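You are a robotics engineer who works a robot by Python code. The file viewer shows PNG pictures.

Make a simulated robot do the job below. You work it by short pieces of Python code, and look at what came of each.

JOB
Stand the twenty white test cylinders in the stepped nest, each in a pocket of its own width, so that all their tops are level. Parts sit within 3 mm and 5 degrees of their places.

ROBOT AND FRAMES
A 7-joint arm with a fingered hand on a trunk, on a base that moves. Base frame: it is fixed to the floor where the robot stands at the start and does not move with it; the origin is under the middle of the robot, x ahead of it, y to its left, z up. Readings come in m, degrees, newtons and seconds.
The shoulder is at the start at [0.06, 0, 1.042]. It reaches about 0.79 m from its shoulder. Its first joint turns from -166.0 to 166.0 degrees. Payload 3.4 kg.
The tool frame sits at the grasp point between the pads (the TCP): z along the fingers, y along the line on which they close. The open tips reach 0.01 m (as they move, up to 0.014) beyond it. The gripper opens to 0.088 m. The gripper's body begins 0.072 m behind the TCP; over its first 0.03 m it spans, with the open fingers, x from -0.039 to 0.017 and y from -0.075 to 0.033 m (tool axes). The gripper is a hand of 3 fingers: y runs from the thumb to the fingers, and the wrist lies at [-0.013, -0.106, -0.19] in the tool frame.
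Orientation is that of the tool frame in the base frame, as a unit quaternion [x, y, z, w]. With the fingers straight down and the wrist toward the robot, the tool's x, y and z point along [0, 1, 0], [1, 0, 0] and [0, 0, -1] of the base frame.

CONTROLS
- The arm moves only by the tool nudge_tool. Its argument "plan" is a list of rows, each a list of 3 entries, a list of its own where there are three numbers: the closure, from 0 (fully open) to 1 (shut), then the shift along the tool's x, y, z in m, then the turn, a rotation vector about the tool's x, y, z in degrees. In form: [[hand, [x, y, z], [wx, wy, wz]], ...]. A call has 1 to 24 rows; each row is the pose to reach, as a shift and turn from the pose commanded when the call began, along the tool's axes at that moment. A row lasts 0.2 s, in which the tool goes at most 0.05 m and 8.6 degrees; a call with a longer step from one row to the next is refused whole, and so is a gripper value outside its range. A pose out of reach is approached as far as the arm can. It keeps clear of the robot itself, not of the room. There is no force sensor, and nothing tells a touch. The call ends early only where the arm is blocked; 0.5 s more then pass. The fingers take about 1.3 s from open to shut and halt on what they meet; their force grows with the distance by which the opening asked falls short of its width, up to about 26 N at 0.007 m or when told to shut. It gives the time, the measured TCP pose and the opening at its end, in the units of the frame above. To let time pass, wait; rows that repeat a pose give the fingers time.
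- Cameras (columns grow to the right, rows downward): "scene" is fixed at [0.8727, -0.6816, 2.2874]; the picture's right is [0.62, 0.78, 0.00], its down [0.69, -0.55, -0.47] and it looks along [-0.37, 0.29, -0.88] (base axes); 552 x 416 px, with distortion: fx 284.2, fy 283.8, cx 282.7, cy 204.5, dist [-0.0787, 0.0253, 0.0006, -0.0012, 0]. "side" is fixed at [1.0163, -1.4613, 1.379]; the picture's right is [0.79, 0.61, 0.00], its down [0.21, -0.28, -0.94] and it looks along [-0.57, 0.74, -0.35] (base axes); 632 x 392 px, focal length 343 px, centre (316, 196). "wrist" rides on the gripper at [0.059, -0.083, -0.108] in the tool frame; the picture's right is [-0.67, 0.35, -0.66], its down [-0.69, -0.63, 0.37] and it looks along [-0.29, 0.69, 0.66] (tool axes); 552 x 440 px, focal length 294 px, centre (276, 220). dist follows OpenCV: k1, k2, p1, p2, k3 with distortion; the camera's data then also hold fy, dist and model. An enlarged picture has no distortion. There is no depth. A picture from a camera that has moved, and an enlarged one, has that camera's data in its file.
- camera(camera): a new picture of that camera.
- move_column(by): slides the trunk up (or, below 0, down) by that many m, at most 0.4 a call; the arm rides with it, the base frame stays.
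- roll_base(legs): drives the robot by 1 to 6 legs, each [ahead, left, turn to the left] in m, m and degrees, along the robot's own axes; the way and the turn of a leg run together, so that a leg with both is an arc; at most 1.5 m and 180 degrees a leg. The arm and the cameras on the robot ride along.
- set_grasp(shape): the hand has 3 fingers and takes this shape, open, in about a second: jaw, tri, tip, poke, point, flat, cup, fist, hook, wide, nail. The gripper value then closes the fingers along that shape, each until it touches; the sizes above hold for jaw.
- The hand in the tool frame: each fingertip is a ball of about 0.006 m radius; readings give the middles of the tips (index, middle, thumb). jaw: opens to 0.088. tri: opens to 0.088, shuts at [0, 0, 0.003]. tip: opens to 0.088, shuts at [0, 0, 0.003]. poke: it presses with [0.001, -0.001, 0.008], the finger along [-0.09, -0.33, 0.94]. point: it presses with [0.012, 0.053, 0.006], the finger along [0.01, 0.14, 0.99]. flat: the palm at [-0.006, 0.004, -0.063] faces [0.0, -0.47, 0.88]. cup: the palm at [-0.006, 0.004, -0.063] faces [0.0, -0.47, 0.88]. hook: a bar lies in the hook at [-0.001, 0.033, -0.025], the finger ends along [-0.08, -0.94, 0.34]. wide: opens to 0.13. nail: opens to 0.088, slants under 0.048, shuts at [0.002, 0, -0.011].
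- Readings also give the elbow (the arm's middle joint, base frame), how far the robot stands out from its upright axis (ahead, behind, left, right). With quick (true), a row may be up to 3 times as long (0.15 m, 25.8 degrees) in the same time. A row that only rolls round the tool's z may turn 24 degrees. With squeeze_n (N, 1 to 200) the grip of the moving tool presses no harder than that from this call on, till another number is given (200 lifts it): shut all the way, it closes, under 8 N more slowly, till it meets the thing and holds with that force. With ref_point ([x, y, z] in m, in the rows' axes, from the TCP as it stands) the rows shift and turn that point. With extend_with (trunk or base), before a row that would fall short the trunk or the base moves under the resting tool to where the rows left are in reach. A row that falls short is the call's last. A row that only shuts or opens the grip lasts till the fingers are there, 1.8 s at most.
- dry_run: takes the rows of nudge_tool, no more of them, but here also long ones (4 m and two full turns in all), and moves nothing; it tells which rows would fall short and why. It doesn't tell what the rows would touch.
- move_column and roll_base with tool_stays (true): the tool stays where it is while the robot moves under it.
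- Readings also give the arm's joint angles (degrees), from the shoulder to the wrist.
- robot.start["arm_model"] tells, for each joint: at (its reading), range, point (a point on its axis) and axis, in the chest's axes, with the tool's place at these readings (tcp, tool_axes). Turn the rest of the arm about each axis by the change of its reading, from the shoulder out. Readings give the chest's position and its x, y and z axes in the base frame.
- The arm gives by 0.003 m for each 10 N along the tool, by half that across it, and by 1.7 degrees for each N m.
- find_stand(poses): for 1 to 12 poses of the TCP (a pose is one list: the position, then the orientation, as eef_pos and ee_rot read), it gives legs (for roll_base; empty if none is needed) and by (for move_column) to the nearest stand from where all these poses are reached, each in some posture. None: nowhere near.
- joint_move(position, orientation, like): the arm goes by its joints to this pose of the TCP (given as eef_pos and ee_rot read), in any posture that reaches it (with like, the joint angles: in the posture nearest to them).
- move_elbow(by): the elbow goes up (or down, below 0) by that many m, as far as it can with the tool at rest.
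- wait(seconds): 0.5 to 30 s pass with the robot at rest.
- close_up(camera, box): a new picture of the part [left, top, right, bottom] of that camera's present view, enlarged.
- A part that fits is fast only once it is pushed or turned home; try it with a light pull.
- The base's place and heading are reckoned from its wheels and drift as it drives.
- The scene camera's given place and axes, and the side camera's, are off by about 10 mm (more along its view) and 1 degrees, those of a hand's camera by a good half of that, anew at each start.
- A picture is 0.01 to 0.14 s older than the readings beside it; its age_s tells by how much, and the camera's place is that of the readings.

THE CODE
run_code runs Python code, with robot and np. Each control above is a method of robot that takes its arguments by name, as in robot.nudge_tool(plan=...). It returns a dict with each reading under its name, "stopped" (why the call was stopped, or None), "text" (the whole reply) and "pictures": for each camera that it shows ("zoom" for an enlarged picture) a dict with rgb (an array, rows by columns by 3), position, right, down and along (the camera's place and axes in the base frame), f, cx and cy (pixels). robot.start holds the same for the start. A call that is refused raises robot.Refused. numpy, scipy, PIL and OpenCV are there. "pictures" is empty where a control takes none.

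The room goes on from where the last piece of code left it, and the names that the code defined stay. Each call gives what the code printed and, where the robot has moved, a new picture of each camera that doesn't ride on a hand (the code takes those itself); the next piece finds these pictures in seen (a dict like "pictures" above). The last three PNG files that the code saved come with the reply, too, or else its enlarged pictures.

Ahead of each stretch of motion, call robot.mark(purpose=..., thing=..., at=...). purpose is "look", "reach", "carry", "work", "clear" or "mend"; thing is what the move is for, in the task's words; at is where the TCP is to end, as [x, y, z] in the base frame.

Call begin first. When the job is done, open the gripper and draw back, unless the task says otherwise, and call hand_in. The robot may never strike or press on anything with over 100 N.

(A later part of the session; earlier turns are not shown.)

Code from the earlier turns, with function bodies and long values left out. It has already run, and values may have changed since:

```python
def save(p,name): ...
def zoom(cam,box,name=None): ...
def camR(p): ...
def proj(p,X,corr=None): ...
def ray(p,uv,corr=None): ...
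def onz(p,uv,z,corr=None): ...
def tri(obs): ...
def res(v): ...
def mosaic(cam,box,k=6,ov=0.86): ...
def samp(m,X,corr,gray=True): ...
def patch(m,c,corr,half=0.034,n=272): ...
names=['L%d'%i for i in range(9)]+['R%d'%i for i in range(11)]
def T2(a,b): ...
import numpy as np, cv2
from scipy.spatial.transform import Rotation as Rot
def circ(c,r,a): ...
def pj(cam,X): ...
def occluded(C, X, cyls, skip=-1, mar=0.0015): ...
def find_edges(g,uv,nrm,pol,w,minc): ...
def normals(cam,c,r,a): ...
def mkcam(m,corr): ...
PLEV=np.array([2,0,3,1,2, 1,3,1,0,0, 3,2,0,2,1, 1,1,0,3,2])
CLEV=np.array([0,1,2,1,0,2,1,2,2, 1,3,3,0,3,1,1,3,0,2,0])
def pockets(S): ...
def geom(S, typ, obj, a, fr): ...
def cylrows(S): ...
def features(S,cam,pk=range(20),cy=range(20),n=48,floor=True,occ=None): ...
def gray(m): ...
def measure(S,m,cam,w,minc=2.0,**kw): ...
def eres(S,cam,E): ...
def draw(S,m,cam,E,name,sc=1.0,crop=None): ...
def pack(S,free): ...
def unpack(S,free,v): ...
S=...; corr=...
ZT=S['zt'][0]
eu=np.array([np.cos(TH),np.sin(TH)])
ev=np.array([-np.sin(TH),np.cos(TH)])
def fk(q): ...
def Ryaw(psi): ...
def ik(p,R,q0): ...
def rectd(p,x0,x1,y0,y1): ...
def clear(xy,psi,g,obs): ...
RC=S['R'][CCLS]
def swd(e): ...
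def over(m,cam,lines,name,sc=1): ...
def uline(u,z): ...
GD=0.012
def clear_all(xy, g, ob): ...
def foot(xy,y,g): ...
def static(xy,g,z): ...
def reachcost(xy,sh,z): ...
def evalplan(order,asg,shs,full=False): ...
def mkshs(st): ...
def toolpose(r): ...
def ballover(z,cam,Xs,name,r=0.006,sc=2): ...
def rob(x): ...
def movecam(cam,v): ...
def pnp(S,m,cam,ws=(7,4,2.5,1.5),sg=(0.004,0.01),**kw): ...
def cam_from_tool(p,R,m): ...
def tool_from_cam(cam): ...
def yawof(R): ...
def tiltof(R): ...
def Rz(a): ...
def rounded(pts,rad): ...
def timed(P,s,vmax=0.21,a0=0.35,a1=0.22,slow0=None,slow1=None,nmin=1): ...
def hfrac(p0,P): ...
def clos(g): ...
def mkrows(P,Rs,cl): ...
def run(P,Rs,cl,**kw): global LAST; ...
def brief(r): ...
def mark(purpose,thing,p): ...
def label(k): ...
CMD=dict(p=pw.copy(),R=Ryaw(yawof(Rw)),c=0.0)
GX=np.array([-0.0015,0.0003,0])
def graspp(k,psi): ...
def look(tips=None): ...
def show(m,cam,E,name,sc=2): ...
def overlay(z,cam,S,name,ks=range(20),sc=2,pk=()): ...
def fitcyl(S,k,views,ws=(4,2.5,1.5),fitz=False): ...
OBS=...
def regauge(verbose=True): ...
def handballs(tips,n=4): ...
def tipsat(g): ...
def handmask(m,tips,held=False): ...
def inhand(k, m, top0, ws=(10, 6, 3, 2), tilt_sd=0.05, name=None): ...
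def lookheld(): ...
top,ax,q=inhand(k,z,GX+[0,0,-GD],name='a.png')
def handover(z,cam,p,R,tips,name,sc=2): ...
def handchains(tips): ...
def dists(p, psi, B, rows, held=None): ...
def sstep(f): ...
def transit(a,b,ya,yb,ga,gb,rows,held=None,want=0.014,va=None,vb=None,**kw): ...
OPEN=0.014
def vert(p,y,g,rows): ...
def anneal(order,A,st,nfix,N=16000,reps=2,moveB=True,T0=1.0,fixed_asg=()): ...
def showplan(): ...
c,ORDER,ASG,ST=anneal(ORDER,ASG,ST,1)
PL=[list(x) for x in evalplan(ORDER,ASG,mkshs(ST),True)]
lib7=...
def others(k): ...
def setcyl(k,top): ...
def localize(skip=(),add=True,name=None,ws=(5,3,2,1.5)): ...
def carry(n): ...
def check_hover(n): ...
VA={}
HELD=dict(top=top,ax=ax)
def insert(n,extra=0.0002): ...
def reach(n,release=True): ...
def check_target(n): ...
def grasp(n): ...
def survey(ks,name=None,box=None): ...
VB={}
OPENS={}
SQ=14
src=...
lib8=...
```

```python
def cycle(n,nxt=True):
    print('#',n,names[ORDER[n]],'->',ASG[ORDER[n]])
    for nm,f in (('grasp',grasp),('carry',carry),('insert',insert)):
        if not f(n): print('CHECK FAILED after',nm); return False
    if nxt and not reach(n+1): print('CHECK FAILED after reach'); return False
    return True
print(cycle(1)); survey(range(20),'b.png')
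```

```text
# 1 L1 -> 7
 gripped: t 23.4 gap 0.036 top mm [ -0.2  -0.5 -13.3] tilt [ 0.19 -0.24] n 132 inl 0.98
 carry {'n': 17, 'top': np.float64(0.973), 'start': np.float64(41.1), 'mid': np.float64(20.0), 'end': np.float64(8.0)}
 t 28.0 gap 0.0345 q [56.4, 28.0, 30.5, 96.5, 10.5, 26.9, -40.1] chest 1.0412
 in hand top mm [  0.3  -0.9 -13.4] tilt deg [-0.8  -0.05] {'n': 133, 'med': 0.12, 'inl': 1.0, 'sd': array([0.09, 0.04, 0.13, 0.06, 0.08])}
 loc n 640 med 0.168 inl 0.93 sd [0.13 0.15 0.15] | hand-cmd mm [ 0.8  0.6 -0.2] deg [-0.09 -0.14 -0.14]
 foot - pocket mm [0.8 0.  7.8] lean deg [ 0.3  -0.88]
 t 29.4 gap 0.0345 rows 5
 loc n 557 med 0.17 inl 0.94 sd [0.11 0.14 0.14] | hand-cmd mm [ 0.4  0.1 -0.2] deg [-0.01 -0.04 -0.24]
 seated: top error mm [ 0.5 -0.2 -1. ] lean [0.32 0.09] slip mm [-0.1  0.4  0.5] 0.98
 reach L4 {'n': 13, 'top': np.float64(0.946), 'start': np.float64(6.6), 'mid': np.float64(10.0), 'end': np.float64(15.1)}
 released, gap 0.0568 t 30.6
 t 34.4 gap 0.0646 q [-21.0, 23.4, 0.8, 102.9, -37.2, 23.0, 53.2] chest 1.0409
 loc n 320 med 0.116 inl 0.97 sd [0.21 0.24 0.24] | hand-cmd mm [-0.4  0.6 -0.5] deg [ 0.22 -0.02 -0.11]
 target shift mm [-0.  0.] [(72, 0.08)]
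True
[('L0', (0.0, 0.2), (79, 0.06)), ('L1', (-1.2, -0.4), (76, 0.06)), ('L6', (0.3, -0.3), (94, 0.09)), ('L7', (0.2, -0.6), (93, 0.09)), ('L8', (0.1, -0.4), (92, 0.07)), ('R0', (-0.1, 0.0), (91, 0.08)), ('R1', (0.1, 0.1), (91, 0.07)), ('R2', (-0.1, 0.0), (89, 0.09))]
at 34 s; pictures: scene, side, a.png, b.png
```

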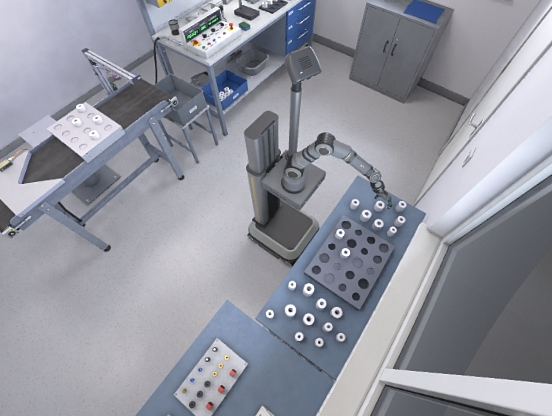

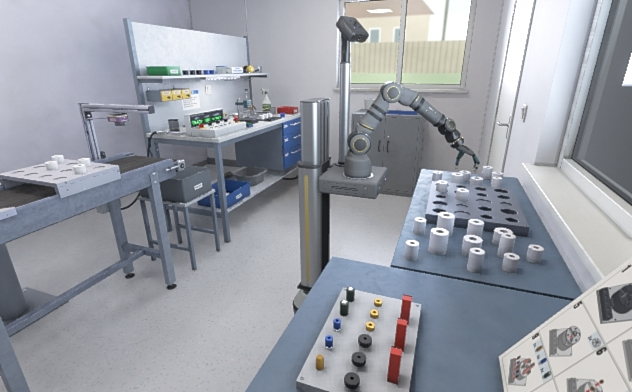

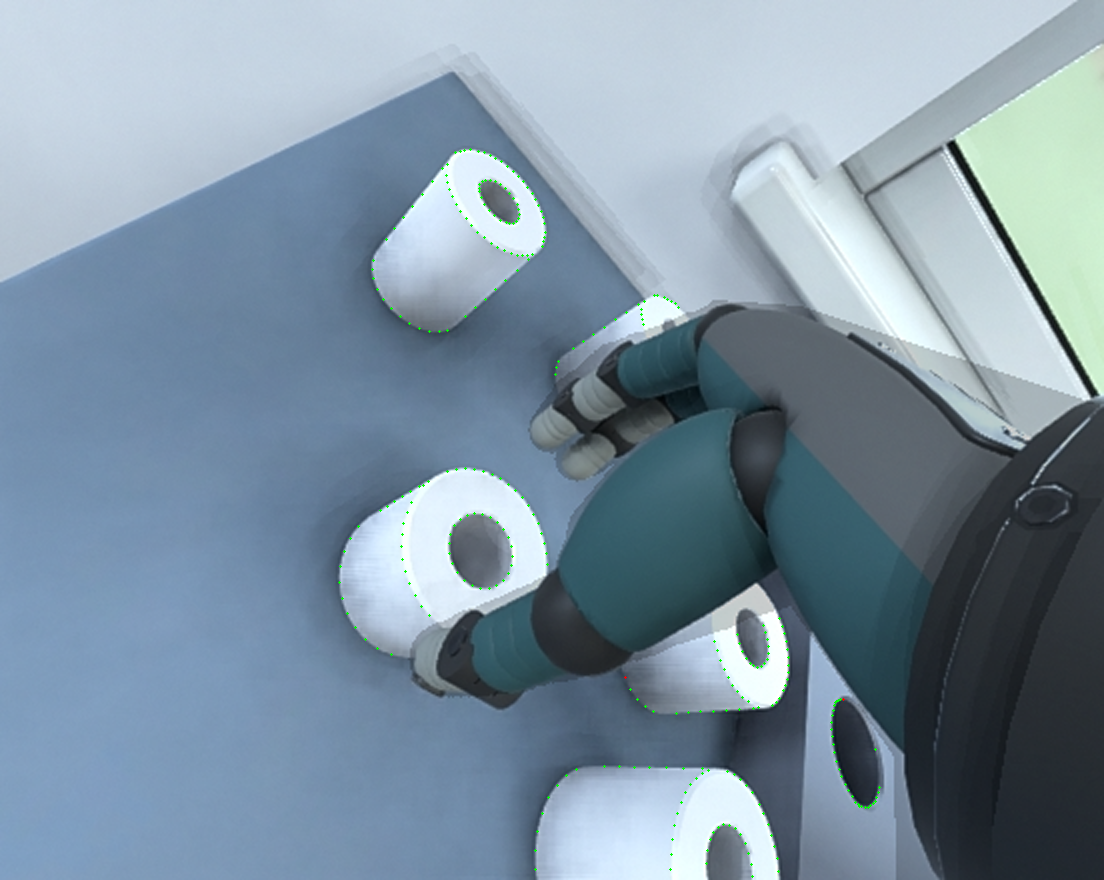

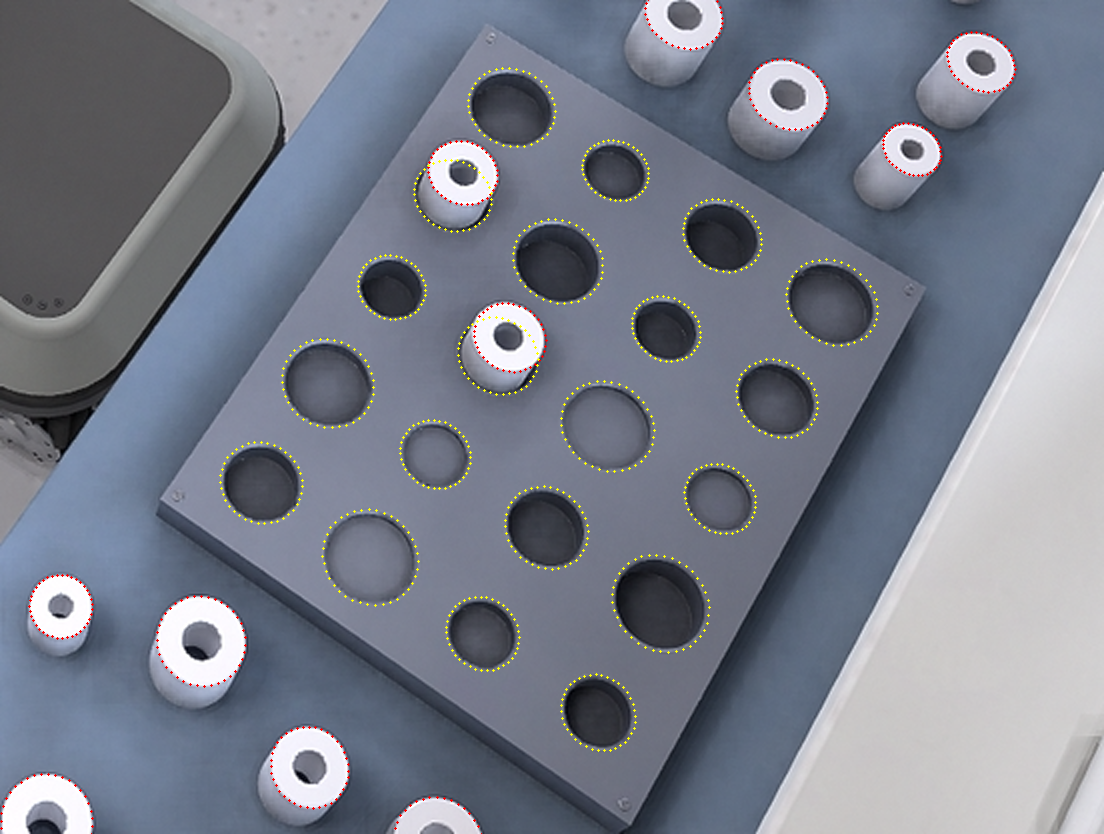

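```python
PLACED=[ORDER[0],ORDER[1]]
def refine(ks,name=None,fitz=False):
    views=[]
    for cam_,bx in (('scene',[303,214,395,283]),('scene',[303,243,395,312]),('side',[424,172,529,237])):
        z=dict(zoom(cam_,bx)); c,E,q=pnp(S,z,mkcam(z,corr[cam_]),ws=(2.5,1.5),sg=(0.0003,0.0005),cy=[j for j in range(20) if j not in ks]); views.append((z,c))
    out=[]
    for k in ks:
        X,q=fitcyl(S,k,views,ws=(3,2,1.5),fitz=True); e=X-np.r_[pockets(S)[ASG[k]],ZT+0.036]
        out.append('%s %s'%(names[k],(1000*e).round(1)))
        if np.linalg.norm(e[:2])<0.002 and abs(e[2])<0.001: S['cxy'][2*k:2*k+2]=X[:2]
        else: out[-1]+=' ??? '+str(q)
    print(' seated, error mm:','; '.join(out))
    return views
def cyc(n,nxt=True):
    ok=cycle(n,nxt)
    if ok and nxt: PLACED.append(ORDER[n]); refine([ORDER[n]])
    return ok
refine(PLACED)
print(cyc(2))
```

```text
seated, error mm: L0 [-0.7  0.8 -0.3]; L1 [-0.9 -0.3 -0.3]
# 2 L4 -> 12
 gripped: t 37.2 gap 0.0424 top mm [ -0.8  -0.3 -12.5] tilt [ 0.   -0.15] n 122 inl 0.98
 carry {'n': 15, 'top': np.float64(0.966), 'start': np.float64(58.6), 'mid': np.float64(17.9), 'end': np.float64(8.0)}
 t 41.2 gap 0.0413 q [29.7, 36.7, 9.3, 79.9, -8.1, 26.9, 2.8] chest 1.0407
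 in hand top mm [ -0.1  -0.5 -12.3] tilt deg [ 0.38 -0.24] {'n': 125, 'med': 0.12, 'inl': 0.99, 'sd': array([0.09, 0.03, 0.12, 0.08, 0.1 ])}
 loc n 401 med 0.162 inl 0.93 sd [0.17 0.13 0.15] | hand-cmd mm [-0.3 -0.8 -0.1] deg [-0.06  0.03 -0.11]
 foot - pocket mm [-0.6  0.1  7.7] lean deg [-0.24  0.34]
 t 42.4 gap 0.0409 rows 4
 loc n 377 med 0.144 inl 0.92 sd [0.15 0.12 0.14] | hand-cmd mm [-0.7  0.1  0.1] deg [-0.06  0.02 -0.04]
 seated: top error mm [ 0.1 -0.4 -0.8] lean [-0.18  0.24] slip mm [-0.7  0.6  0.5] 0.95
 reach L8 {'n': 11, 'top': np.float64(0.946), 'start': np.float64(5.0), 'mid': np.float64(9.1), 'end': np.float64(15.2)}
 released, gap 0.0663 t 43.7
 t 46.4 gap 0.0502 q [-3.4, 43.3, 3.9, 67.7, -17.3, 33.6, 23.0] chest 1.0407
 loc n 361 med 0.153 inl 0.96 sd [0.29 0.19 0.17] | hand-cmd mm [-0.2  0.5  0.4] deg [ 0.22  0.01 -0.35]
 target shift mm [-0.1 -0. ] [(72, 0.12)]
 seated, error mm: L4 [-0.9  0.2 -0.3]
True
at 46 s; pictures: scene, side, b.png, a.png
```

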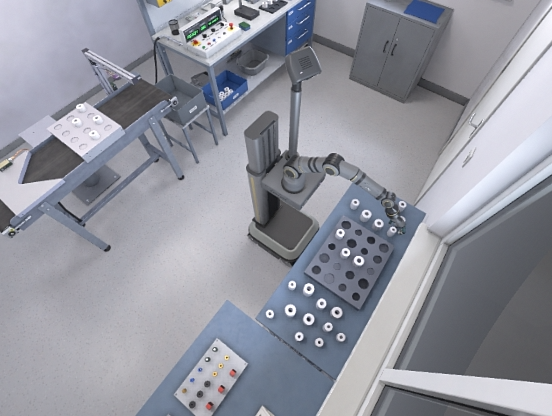

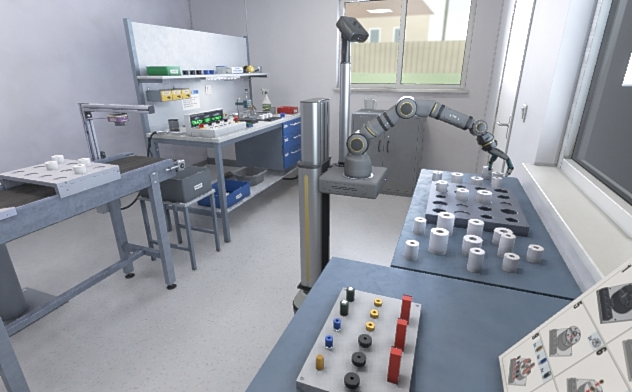

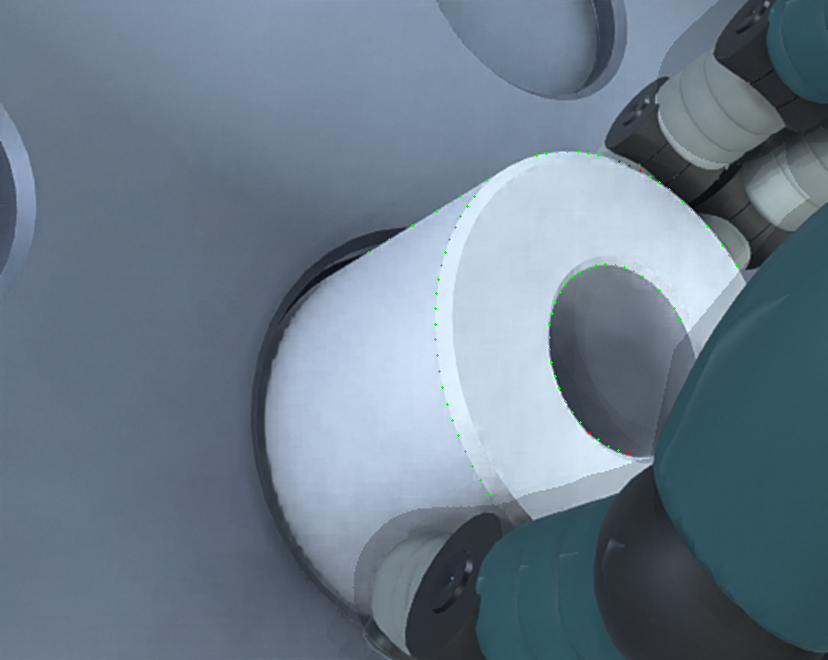

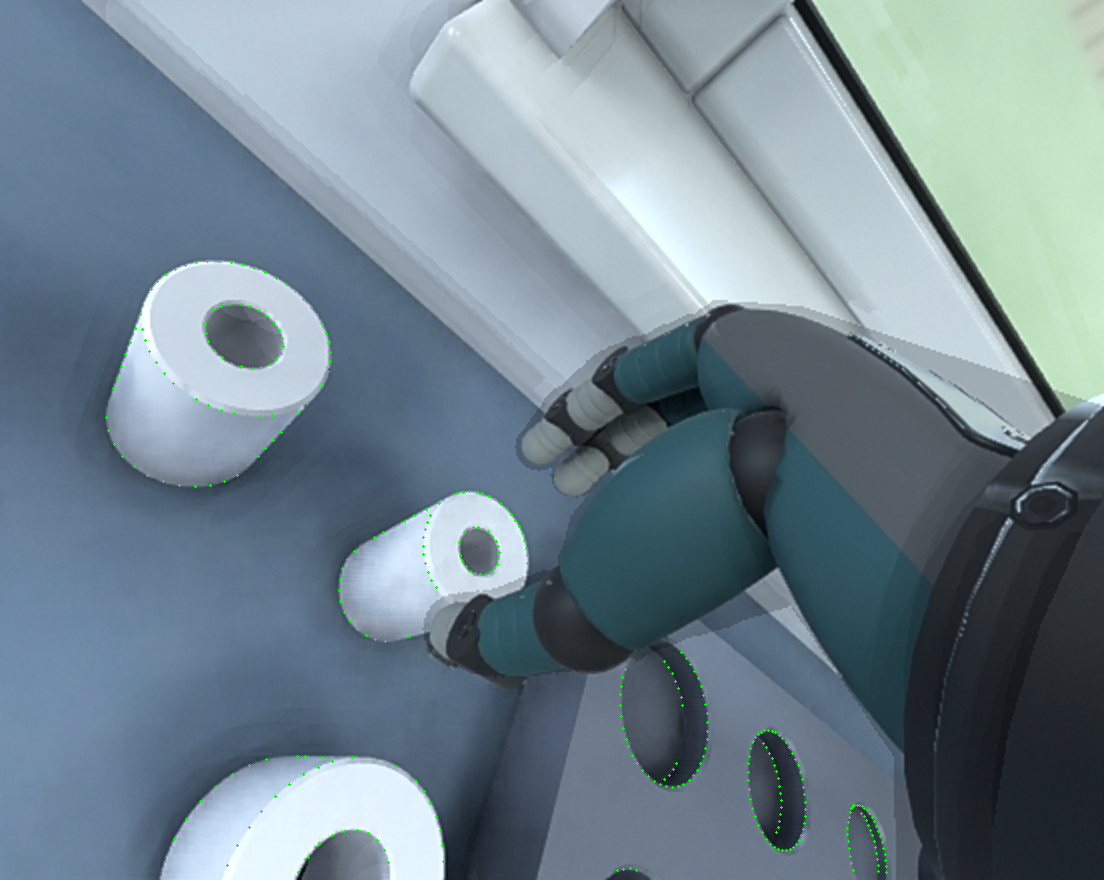

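```python
print(cyc(3))
```

```text
# 3 L8 -> 11
 gripped: t 49.0 gap 0.029 top mm [ -3.   -0.3 -12.8] tilt [ 0.2  -0.19] n 124 inl 0.98
 carry {'n': 10, 'top': np.float64(0.966), 'start': np.float64(21.1), 'mid': np.float64(18.4), 'end': np.float64(8.0)}
 t 51.6 gap 0.0281 q [31.4, 31.9, 18.8, 85.9, -5.4, 27.3, -8.5] chest 1.041
 in hand top mm [ -3.2  -0.6 -12.9] tilt deg [ 0.68 -0.18] {'n': 125, 'med': 0.12, 'inl': 0.98, 'sd': array([0.14, 0.06, 0.19, 0.06, 0.1 ])}
 loc n 431 med 0.18 inl 0.93 sd [0.21 0.17 0.21] | hand-cmd mm [-0.1 -1.  -0.4] deg [-0.13  0.13 -0.3 ]
 foot - pocket mm [-0.6 -0.9  7.6] lean deg [-0.43  0.51]
 t 53.1 gap 0.0281 rows 6
 loc n 333 med 0.188 inl 0.97 sd [0.18 0.13 0.21] | hand-cmd mm [ 0.5  0.1 -0.4] deg [ 0.06  0.19 -0.27]
 seated: top error mm [ 1.1  0.7 -1. ] lean [0.33 0.09] slip mm [-0.3  0.5  0.6] 0.96
 reach L6 {'n': 9, 'top': np.float64(0.97), 'start': np.float64(6.8), 'mid': np.float64(18.3), 'end': np.float64(15.1)}
 released, gap 0.0486 t 54.5
 t 56.9 gap 0.0653 q [22.4, 30.6, 28.5, 94.5, -4.4, 22.5, -17.4] chest 1.041
 loc n 407 med 0.134 inl 0.96 sd [0.12 0.11 0.21] | hand-cmd mm [ 0.1  1.4 -0.8] deg [ 0.08 -0.35 -0.17]
 target shift mm [-0.   0.1] [(68, 0.1)]
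 seated, error mm: L8 [ 0.3  1.2 -0.3]
True
at 57 s; pictures: scene, side, b.png, a.png
```

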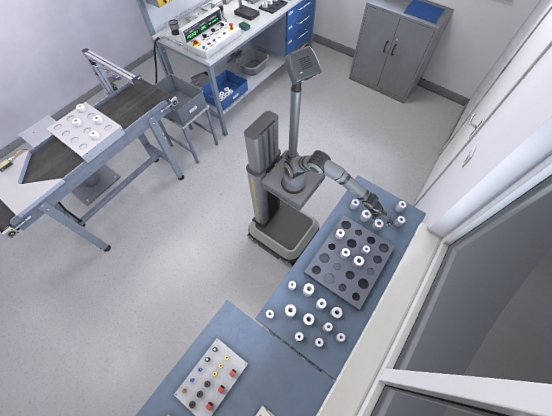

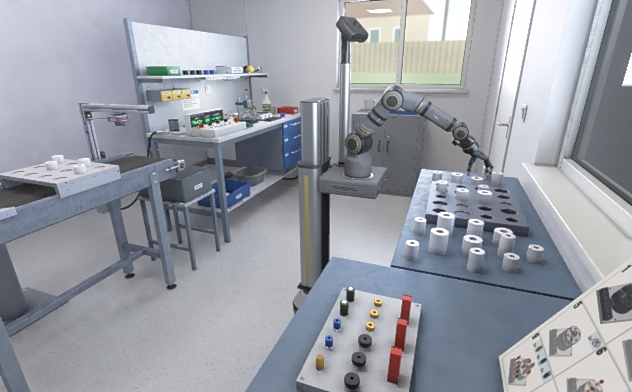

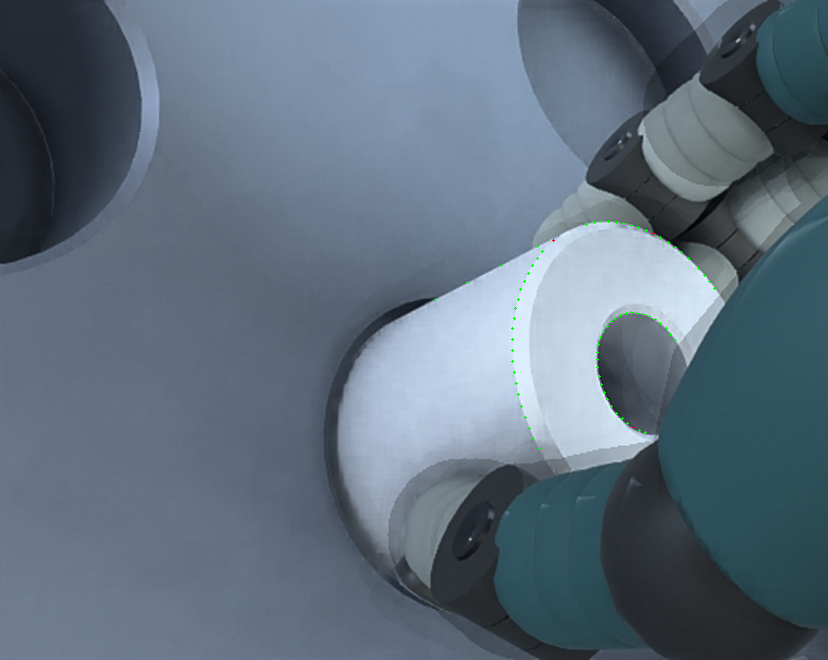

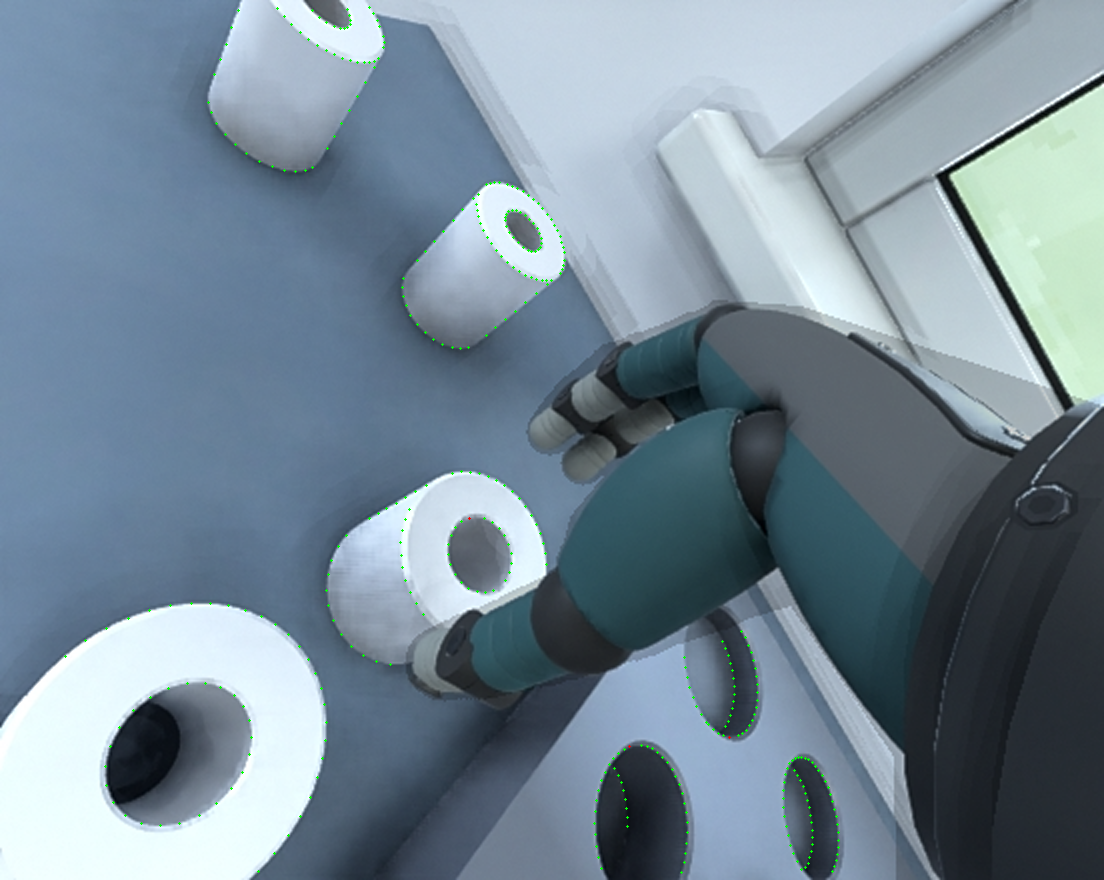

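```python
lib8=lib8.replace("    footT=top+H*ax; foot=pw+Rw@footT; axw=Rw@ax\n","    dd=pw-CMD['p']; pw=CMD['p']+dd*(0.45 if np.linalg.norm(dd)<0.002 else 0.8); Rw=Rot.from_rotvec(0.5*Rot.from_matrix(Rw@CMD['R'].T).as_rotvec()).as_matrix()@CMD['R']\n    footT=top+H*ax; foot=pw+Rw@footT; axw=Rw@ax\n").replace("HELD.update(off=pw-CMD['p'] if good","HELD.update(off=0.5*(pw-CMD['p']) if good").replace("extra=-0.0004","extra=-0.0001").replace("abs(e[2])<0.0013","-0.002<e[2]<0.0013")
exec(lib8); open('lib8.py','w').write(lib8)
print(cyc(4) and cyc(5))
```

```text
# 4 L6 -> 15
 gripped: t 59.6 gap 0.0427 top mm [ -0.8  -0.5 -11.1] tilt [ 0.21 -0.27] n 128 inl 0.98
 carry {'n': 9, 'top': np.float64(0.959), 'start': np.float64(18.0), 'mid': np.float64(19.6), 'end': np.float64(8.0)}
 t 62.0 gap 0.0418 q [19.0, 47.7, 18.2, 61.4, -7.5, 36.1, -10.4] chest 1.041
 in hand top mm [ -1.1  -0.9 -10.9] tilt deg [ 1.53 -0.34] {'n': 121, 'med': 0.1, 'inl': 0.99, 'sd': array([0.09, 0.04, 0.13, 0.07, 0.09])}
 loc n 146 med 0.147 inl 0.94 sd [0.62 0.55 0.69] | hand-cmd mm [ 0.2  1.1 -0. ] deg [ 0.09 -0.12 -0.12]
 foot - pocket mm [-0.4  1.8  7.8] lean deg [-0.72  1.41]
 t 63.5 gap 0.0417 rows 5
 loc n 140 med 0.149 inl 0.92 sd [0.47 0.43 0.67] | hand-cmd mm [ 0.1 -0.3 -0.3] deg [ 0.09 -0.15 -0.16]
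 seated: top error mm [ 0.6 -1.1 -0.8] lean [0.36 0.26] slip mm [-0.5  0.4  0.4] 0.99
 reach L7 {'n': 9, 'top': np.float64(0.946), 'start': np.float64(5.3), 'mid': np.float64(10.8), 'end': np.float64(15.2)}
 released, gap 0.0655 t 64.6
 t 67.3 gap 0.0579 q [-9.3, 49.6, 6.3, 57.3, -15.7, 37.3, 17.1] chest 1.041
 loc n 163 med 0.137 inl 0.95 sd [0.36 0.32 0.26] | hand-cmd mm [-0.4  0.5 -0.7] deg [-0.12  0.11 -0.  ]
 target shift mm [ 0.1 -0. ] [(71, 0.12)]
 seated, error mm: L6 [-0.1 -1.1 -0.3]
# 5 L7 -> 13
 gripped: t 70.1 gap 0.0364 top mm [ -0.7  -1.5 -12.5] tilt [-0.13 -0.32] n 132 inl 0.97
 carry {'n': 17, 'top': np.float64(1.014), 'start': np.float64(32.7), 'mid': np.float64(16.2), 'end': np.float64(8.0)}
 t 74.7 gap 0.0348 q [43.6, 49.3, 19.1, 57.7, 4.3, 41.6, -31.6] chest 1.0431
 in hand top mm [ -0.6  -2.  -12.4] tilt deg [-0.35 -0.42] {'n': 133, 'med': 0.14, 'inl': 0.98, 'sd': array([0.1 , 0.04, 0.14, 0.05, 0.08])}
 loc n 466 med 0.139 inl 0.93 sd [0.14 0.11 0.16] | hand-cmd mm [1.3 0.4 0.1] deg [ 0.05  0.07 -0.23]
 foot - pocket mm [0.6 0.1 7.9] lean deg [-0.43 -0.37]
 t 76.4 gap 0.0347 rows 6
 loc n 386 med 0.146 inl 0.94 sd [0.1  0.09 0.13] | hand-cmd mm [-0.4 -0.5  0.2] deg [ 0.08  0.17 -0.33]
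 seated: top error mm [-0.6 -0.2 -0.3] lean [0.09 0.29] slip mm [0.4 0.1 0.4] 0.98
 reach L5 {'n': 13, 'top': np.float64(0.962), 'start': np.float64(4.3), 'mid': np.float64(9.3), 'end': np.float64(15.1)}
 released, gap 0.0569 t 77.8
 t 81.3 gap 0.0644 q [-3.3, 9.9, 5.7, 118.0, -31.9, 18.5, 42.1] chest 1.041
 loc n 278 med 0.145 inl 0.96 sd [0.22 0.14 0.26] | hand-cmd mm [-1.1  0.8  0.4] deg [ 0.16 -0.04 -0.22]
 target shift mm [-0.1  0. ] [(72, 0.11)]
 seated, error mm: L7 [-1.  -0.1 -0.2]
True
at 81 s; pictures: scene, side, b.png, a.png
```

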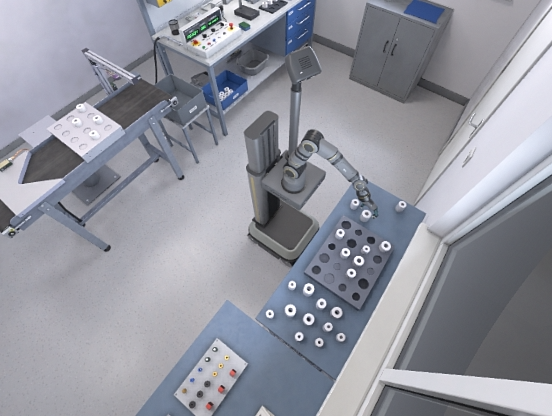

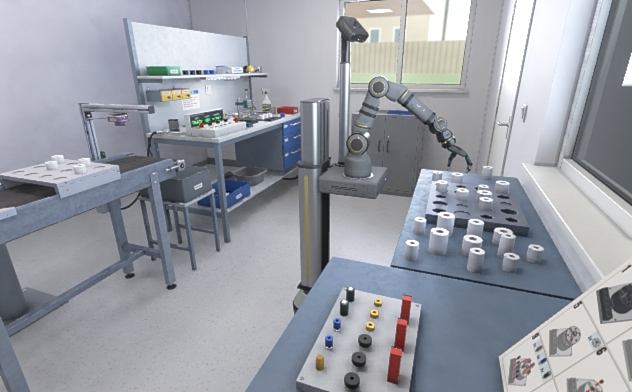

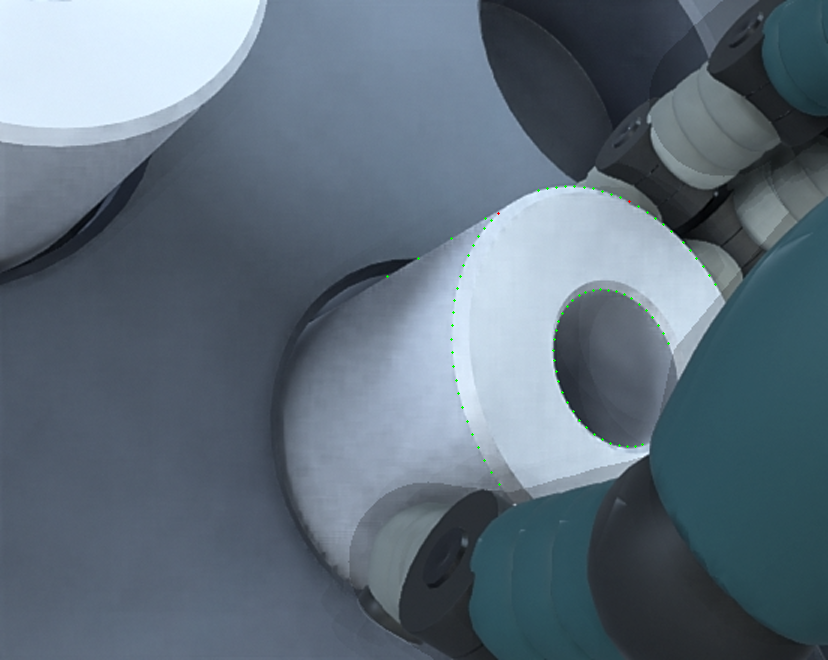

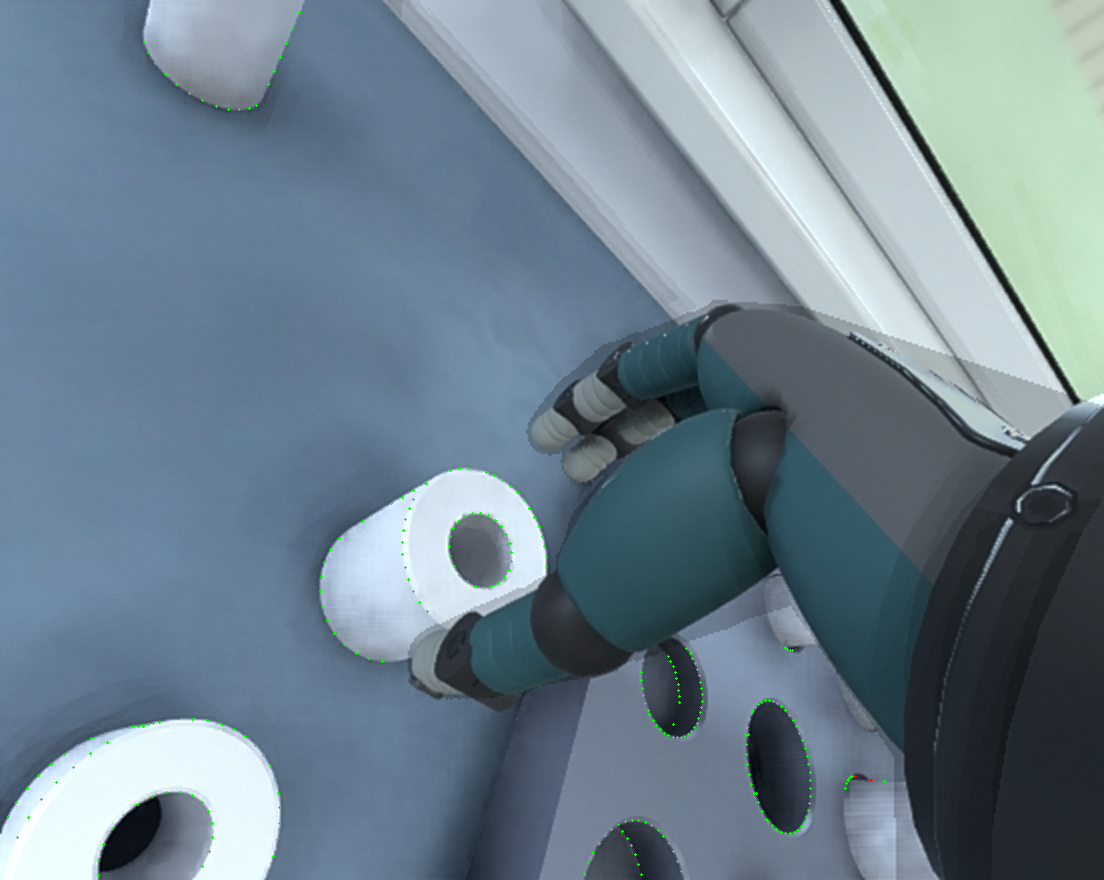

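```python
print(cyc(6) and cyc(7))
```

```text
# 6 L5 -> 0
 gripped: t 83.9 gap 0.0435 top mm [ -1.3  -0.1 -12.1] tilt [-0.02 -0.09] n 126 inl 1.0
 carry {'n': 9, 'top': np.float64(0.958), 'start': np.float64(30.7), 'mid': np.float64(15.2), 'end': np.float64(8.0)}
 t 86.2 gap 0.0421 q [13.0, -2.6, 0.2, 130.5, 15.5, 15.8, -20.3] chest 1.041
 in hand top mm [ -1.4  -0.6 -11.8] tilt deg [-0.56  0.  ] {'n': 120, 'med': 0.12, 'inl': 0.99, 'sd': array([0.1 , 0.04, 0.14, 0.06, 0.08])}
 loc n 446 med 0.16 inl 0.92 sd [0.19 0.27 0.29] | hand-cmd mm [-0.  -1.   0.3] deg [ 0.14 -0.06 -0.21]
 foot - pocket mm [-0.3 -1.6  8. ] lean deg [ 0.16 -0.41]
 t 87.9 gap 0.0418 rows 6
 loc n 314 med 0.161 inl 0.93 sd [0.18 0.36 0.27] | hand-cmd mm [ 0.1 -0.4  0.4] deg [ 0.12  0.03 -0.21]
 seated: top error mm [ 0.6 -0.2 -0.6] lean [0.27 0.6 ] slip mm [-0.7  0.5  0.8] 0.96
 reach L3 {'n': 8, 'top': np.float64(0.962), 'start': np.float64(5.6), 'mid': np.float64(10.9), 'end': np.float64(15.2)}
 released, gap 0.066 t 89.1
 t 91.3 gap 0.0592 q [22.3, -5.2, 39.6, 136.4, -40.1, 17.1, 59.7] chest 1.041
 loc n 144 med 0.202 inl 0.85 sd [0.29 0.25 0.62] | hand-cmd mm [-0.7  0.4 -0.8] deg [-0.09 -0.29 -0.11]
 target shift mm [ 0.1 -0. ] [(72, 0.14)]
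 seated, error mm: L5 [-0.7  0.3 -0.1]
# 7 L3 -> 16
 gripped: t 94.0 gap 0.0345 top mm [ -1.3  -2.2 -11.8] tilt [ 0.05 -0.31] n 128 inl 0.97
 carry {'n': 15, 'top': np.float64(0.991), 'start': np.float64(80.5), 'mid': np.float64(14.5), 'end': np.float64(8.0)}
 t 98.4 gap 0.0329 q [27.0, 52.1, 23.7, 55.5, -18.0, 38.7, -1.6] chest 1.0428
 in hand top mm [ -1.4  -2.4 -11.8] tilt deg [-0.11 -0.59] {'n': 127, 'med': 0.11, 'inl': 0.98, 'sd': array([0.11, 0.04, 0.15, 0.06, 0.09])}
 loc n 297 med 0.148 inl 0.94 sd [0.24 0.16 0.14] | hand-cmd mm [-0.1 -0.2 -0. ] deg [ 0.15  0.02 -0.22]
 foot - pocket mm [-0.4 -0.3  7.9] lean deg [-0.59 -0.05]
 t 99.7 gap 0.0329 rows 5
 loc n 262 med 0.137 inl 0.97 sd [0.18 0.13 0.12] | hand-cmd mm [-0.4 -0.6  0.1] deg [ 0.09 -0.12 -0.2 ]
 seated: top error mm [ 0.1 -0.6 -0.6] lean [0.47 0.08] slip mm [-0.2  0.5  0.6] 0.98
 reach L2 {'n': 13, 'top': np.float64(0.962), 'start': np.float64(4.2), 'mid': np.float64(13.1), 'end': np.float64(15.2)}
 released, gap 0.0564 t 101.1
 t 104.2 gap 0.0574 q [-16.1, 49.1, 13.3, 58.8, -32.9, 40.8, 37.0] chest 1.0411
 loc n 71 med 0.1 inl 1.0 sd [0.81 1.15 0.49] | hand-cmd mm [ 1.2 -0.2  0.3] deg [-0.22 -0.06  0.02]
 target shift mm [-0. -0.] [(71, 0.1)]
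CHECK FAILED after reach
False
at 104 s; pictures: scene, side, b.png, a.png
```

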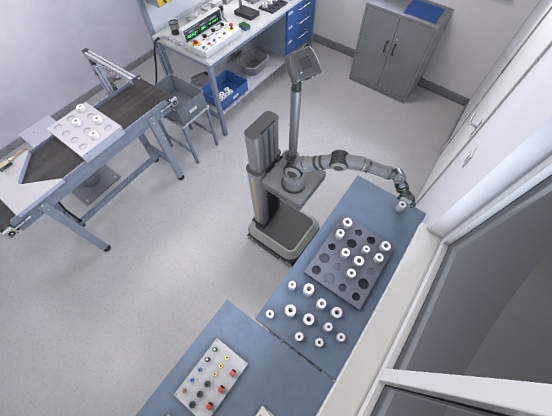

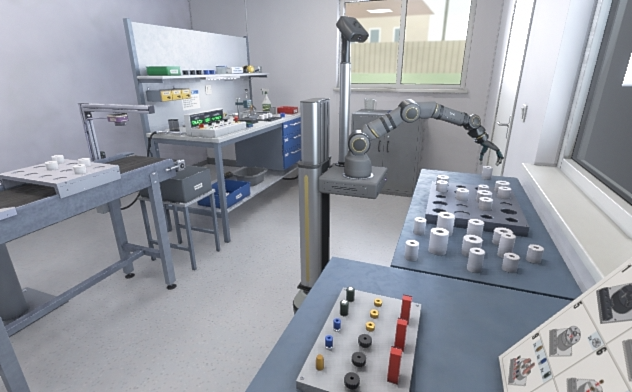

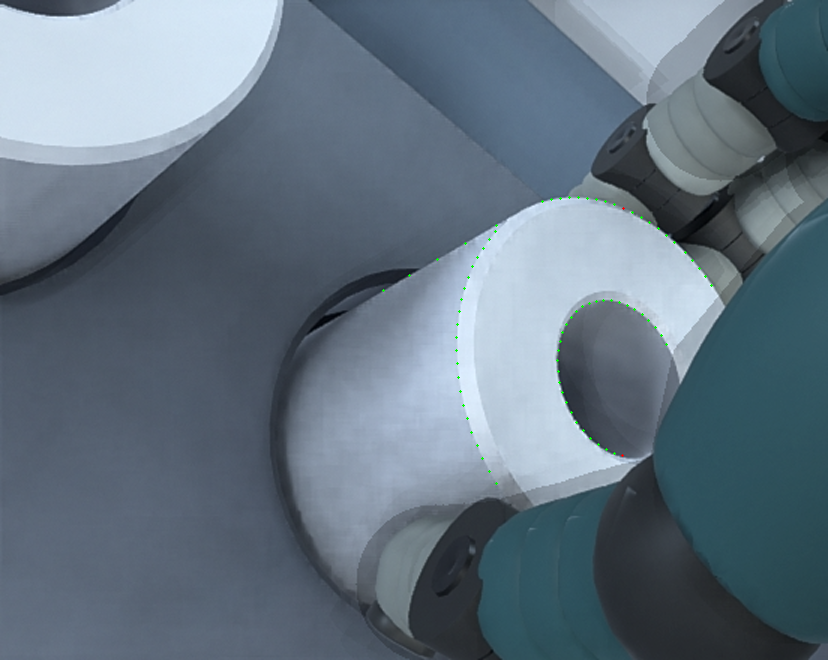

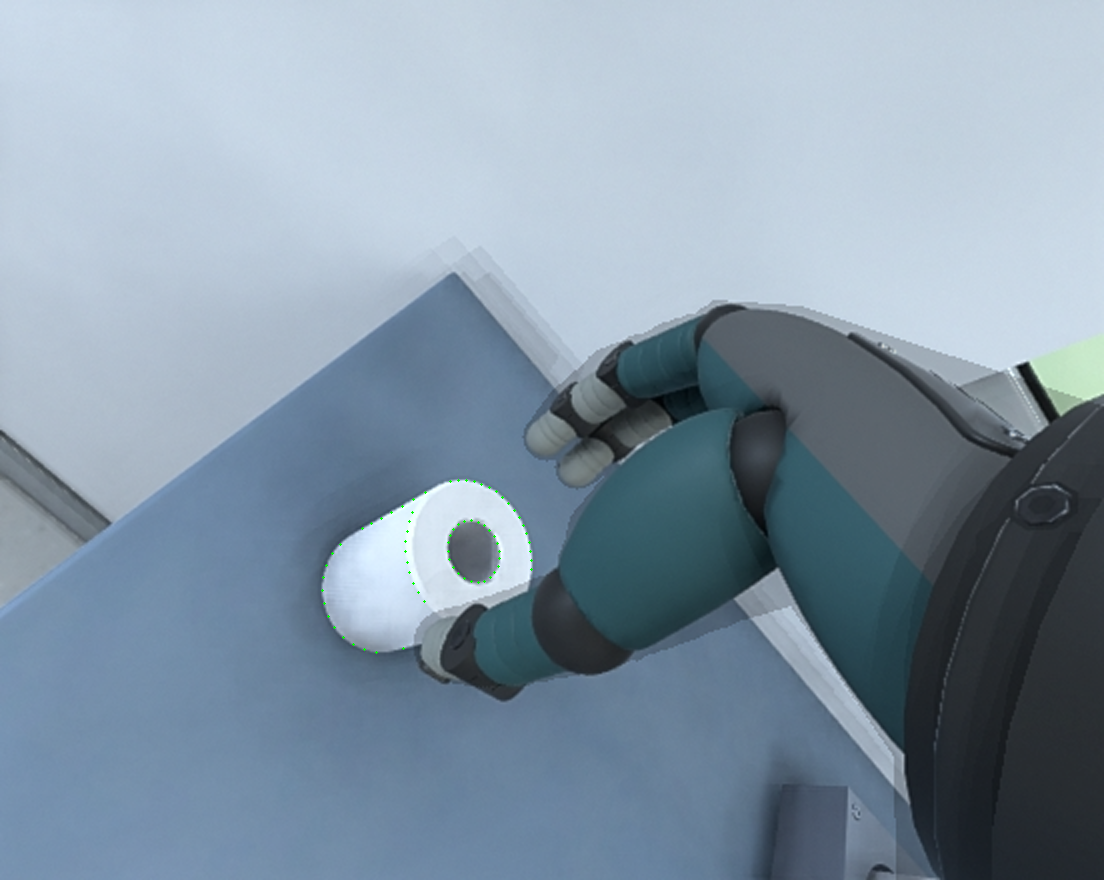

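```python
PLACED.append(ORDER[7]); refine([ORDER[7]])
lib7=lib7.replace("q['n']>120","q['n']>60"); exec(lib7); open('lib7.py','w').write(lib7)
HELD['off']=np.array([0.0006,-0.0001,0])
ok=grasp(8); print(ok)
if ok:
    k=ORDER[8]; PL[17][0]=np.radians(-18); psi=PL[17][0]; H=S['H'][CLEV[k]]; footT=HELD['top']+H*HELD['ax']
    dB=ST[1]-ST[0]; shift=dB[0]*eu+dB[1]*ev; print('base shift uv',dB)
    over_p=np.r_[pockets(S)[ASG[k]],ZT+0.036+0.025]-Ryaw(psi)@footT
    b=over_p-np.r_[shift,0]; a=CMD['p'].copy()
    P=timed(*rounded([a,np.r_[a[:2],b[2]],b],[(0.075,0.12)]),a0=.25,a1=.25); fr=hfrac(a,P); y0=yawof(CMD['R']); Y=y0+(psi-y0)*sstep(fr)
    B=handballs(tipsat(0.037)); print(len(P),np.degrees(np.abs(np.diff(Y)).max()),[int(1000*dists(p,y,B,others(k),(RC[k],footT[2])).min()) for p,y in zip(P,Y)],P[-1])
    print(robot.dry_run(plan=mkrows(P,[Ryaw(y) for y in Y],[1.0]*len(P)))['text'])
```

```text
seated, error mm: L3 [-0.7 -0.4 -0.1]
 gripped: t 106.8 gap 0.0362 top mm [ -1.3  -1.5 -12.1] tilt [ 0.32 -0.35] n 131 inl 0.97
True
base shift uv [ 0.0408 -0.3773]
13 7.272331008483518 [66, 66, 73, 100, 132, 160, 135, 111, 89, 65, 51, 45, 43] [0.5497 0.0502 0.9993]
every row is in reach
fingertips at the last pose, as now bent (base frame): [[0.571, 0.048, 1.0], [0.567, 0.035, 1.0], [0.522, 0.059, 1.0]]
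at 107 s; pictures: scene, side, b.png
```

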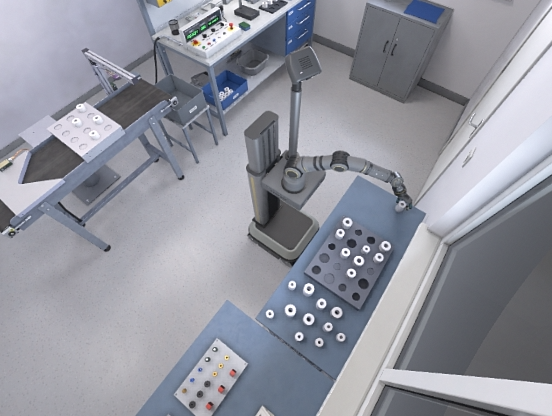

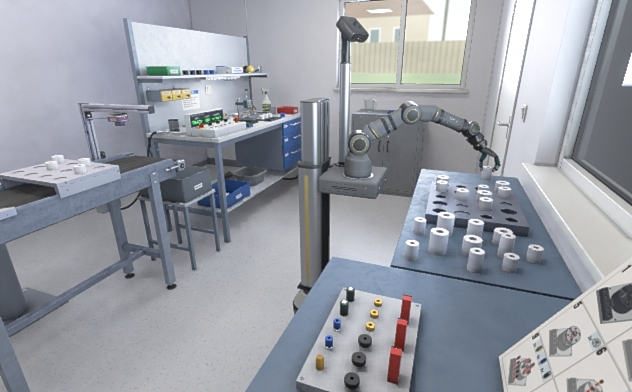

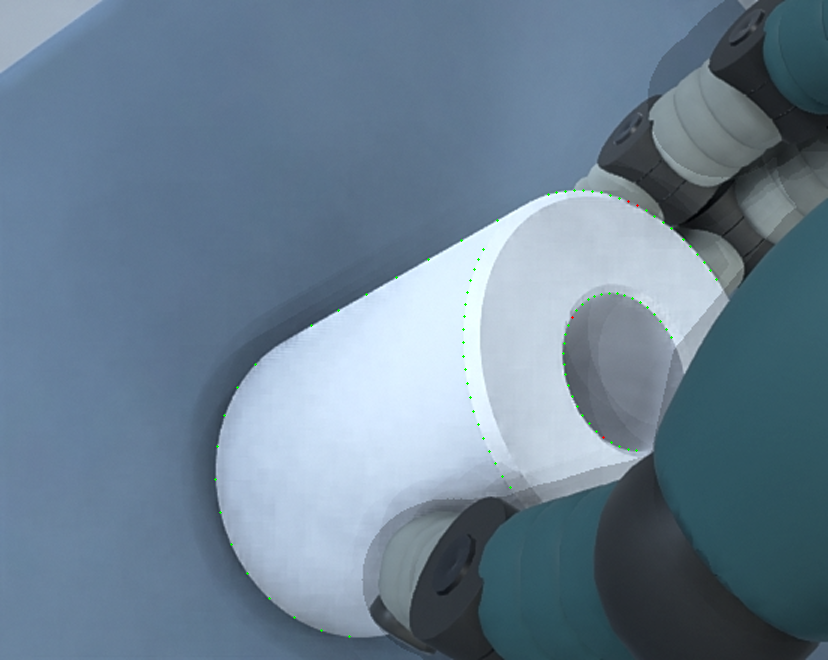

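```python
mark('carry',label(k),over_p-[0,0,0.083])
r1=run(P,[Ryaw(y) for y in Y],[1.0]*len(P)); brief(r1)
assert abs(r1['finger_gap']-0.035)<0.004 and r1['eef_pos'][2]>0.998
r2=robot.roll_base(legs=[[0.041,-0.377,0]]); LAST=r2; print(r2['text'])
pa,Ra=toolpose(r1); pb,Rb=toolpose(r2)
CMD['p']=CMD['p']+Rz(np.radians(-0.5))@(pb-pa)*[1,1,0]; CMD['R']=Rz(yawof(Rb)-yawof(Ra))@CMD['R']
z=lookheld(); top,ax,q=inhand(k,z,HELD['top'],name='b.png'); print(top,np.degrees(ax[:2]),q); HELD.update(top=top,ax=ax); setcyl(k,CMD['p']+CMD['R']@top)
m=look(); cam,E,q=pnp(S,m,cam_from_tool(CMD['p'],CMD['R'],m),ws=(14,10,7,4,2.5,1.5),sg=(.01,.02),cy=[j for j in range(20) if j!=k]); print(q)
pw,Rw=tool_from_cam(cam); print(pw,pw-CMD['p'],pw-pb,np.degrees([yawof(Rw),yawof(CMD['R']),yawof(Rb)]),tiltof(Rw),'to go',over_p-pw); show(m,cam,E,'a.png')
```

```text
t 110.5 eef [0.5486, 0.0513, 1.0033] gap 0.0344 q [-12.9, -14.2, 0.5, 131.1, -40.2, 43.5, 72.5] chest z 1.0411 tips [[0.0047, 0.0226, 0.0035], [-0.0083, 0.0216, 0.0022], [-0.0003, -0.0272, 0.003]]
clock: 113.0
eef_pos: [0.6967, -0.3009, 1.0035]
ee_rot: [0.806, 0.592, 0.002, 0.002]
finger_gap: 0.0343
shape: jaw
fingertips: [[0.0047, 0.0226, 0.0035], [-0.0083, 0.0216, 0.0022], [-0.0005, -0.0261, 0.0034]]
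joint angles: [-12.8, -14.1, 0.4, 131.0, -40.1, 43.4, 72.4]
elbow: [0.3391, -0.4294, 1.3029]
trunk travel left (down, up): [-0.515, 0.075]
robot x, y, heading: [0.3062, -0.43, 17.1]
stands out: [0.453, 0.264, 0.274, 0.274]
chest position: [0.3074, -0.4296, 1.0416]
chest axes: [[0.957, 0.29, 0.0006], [-0.29, 0.957, -0.001], [-0.0008, 0.0008, 1.0]]
[-0.0018 -0.0016 -0.0121] [ 0.4082 -0.702 ] {'n': 127, 'med': 0.12, 'inl': 1.0, 'sd': array([0.11, 0.05, 0.15, 0.05, 0.08])}
{'n': 866, 'med': 0.154, 'inl': 0.94, 'sd': array([0.15, 0.17, 0.17])}
[ 0.694  -0.2974  0.9995] [-0.0007  0.0059  0.0002] [-0.0027  0.0035 -0.004 ] [-17.9405 -17.6802 -17.4062] [-0.022  -0.2003] to go [-0.0009 -0.0038 -0.0002]
at 113 s; pictures: scene, side, b.png, a.png
```

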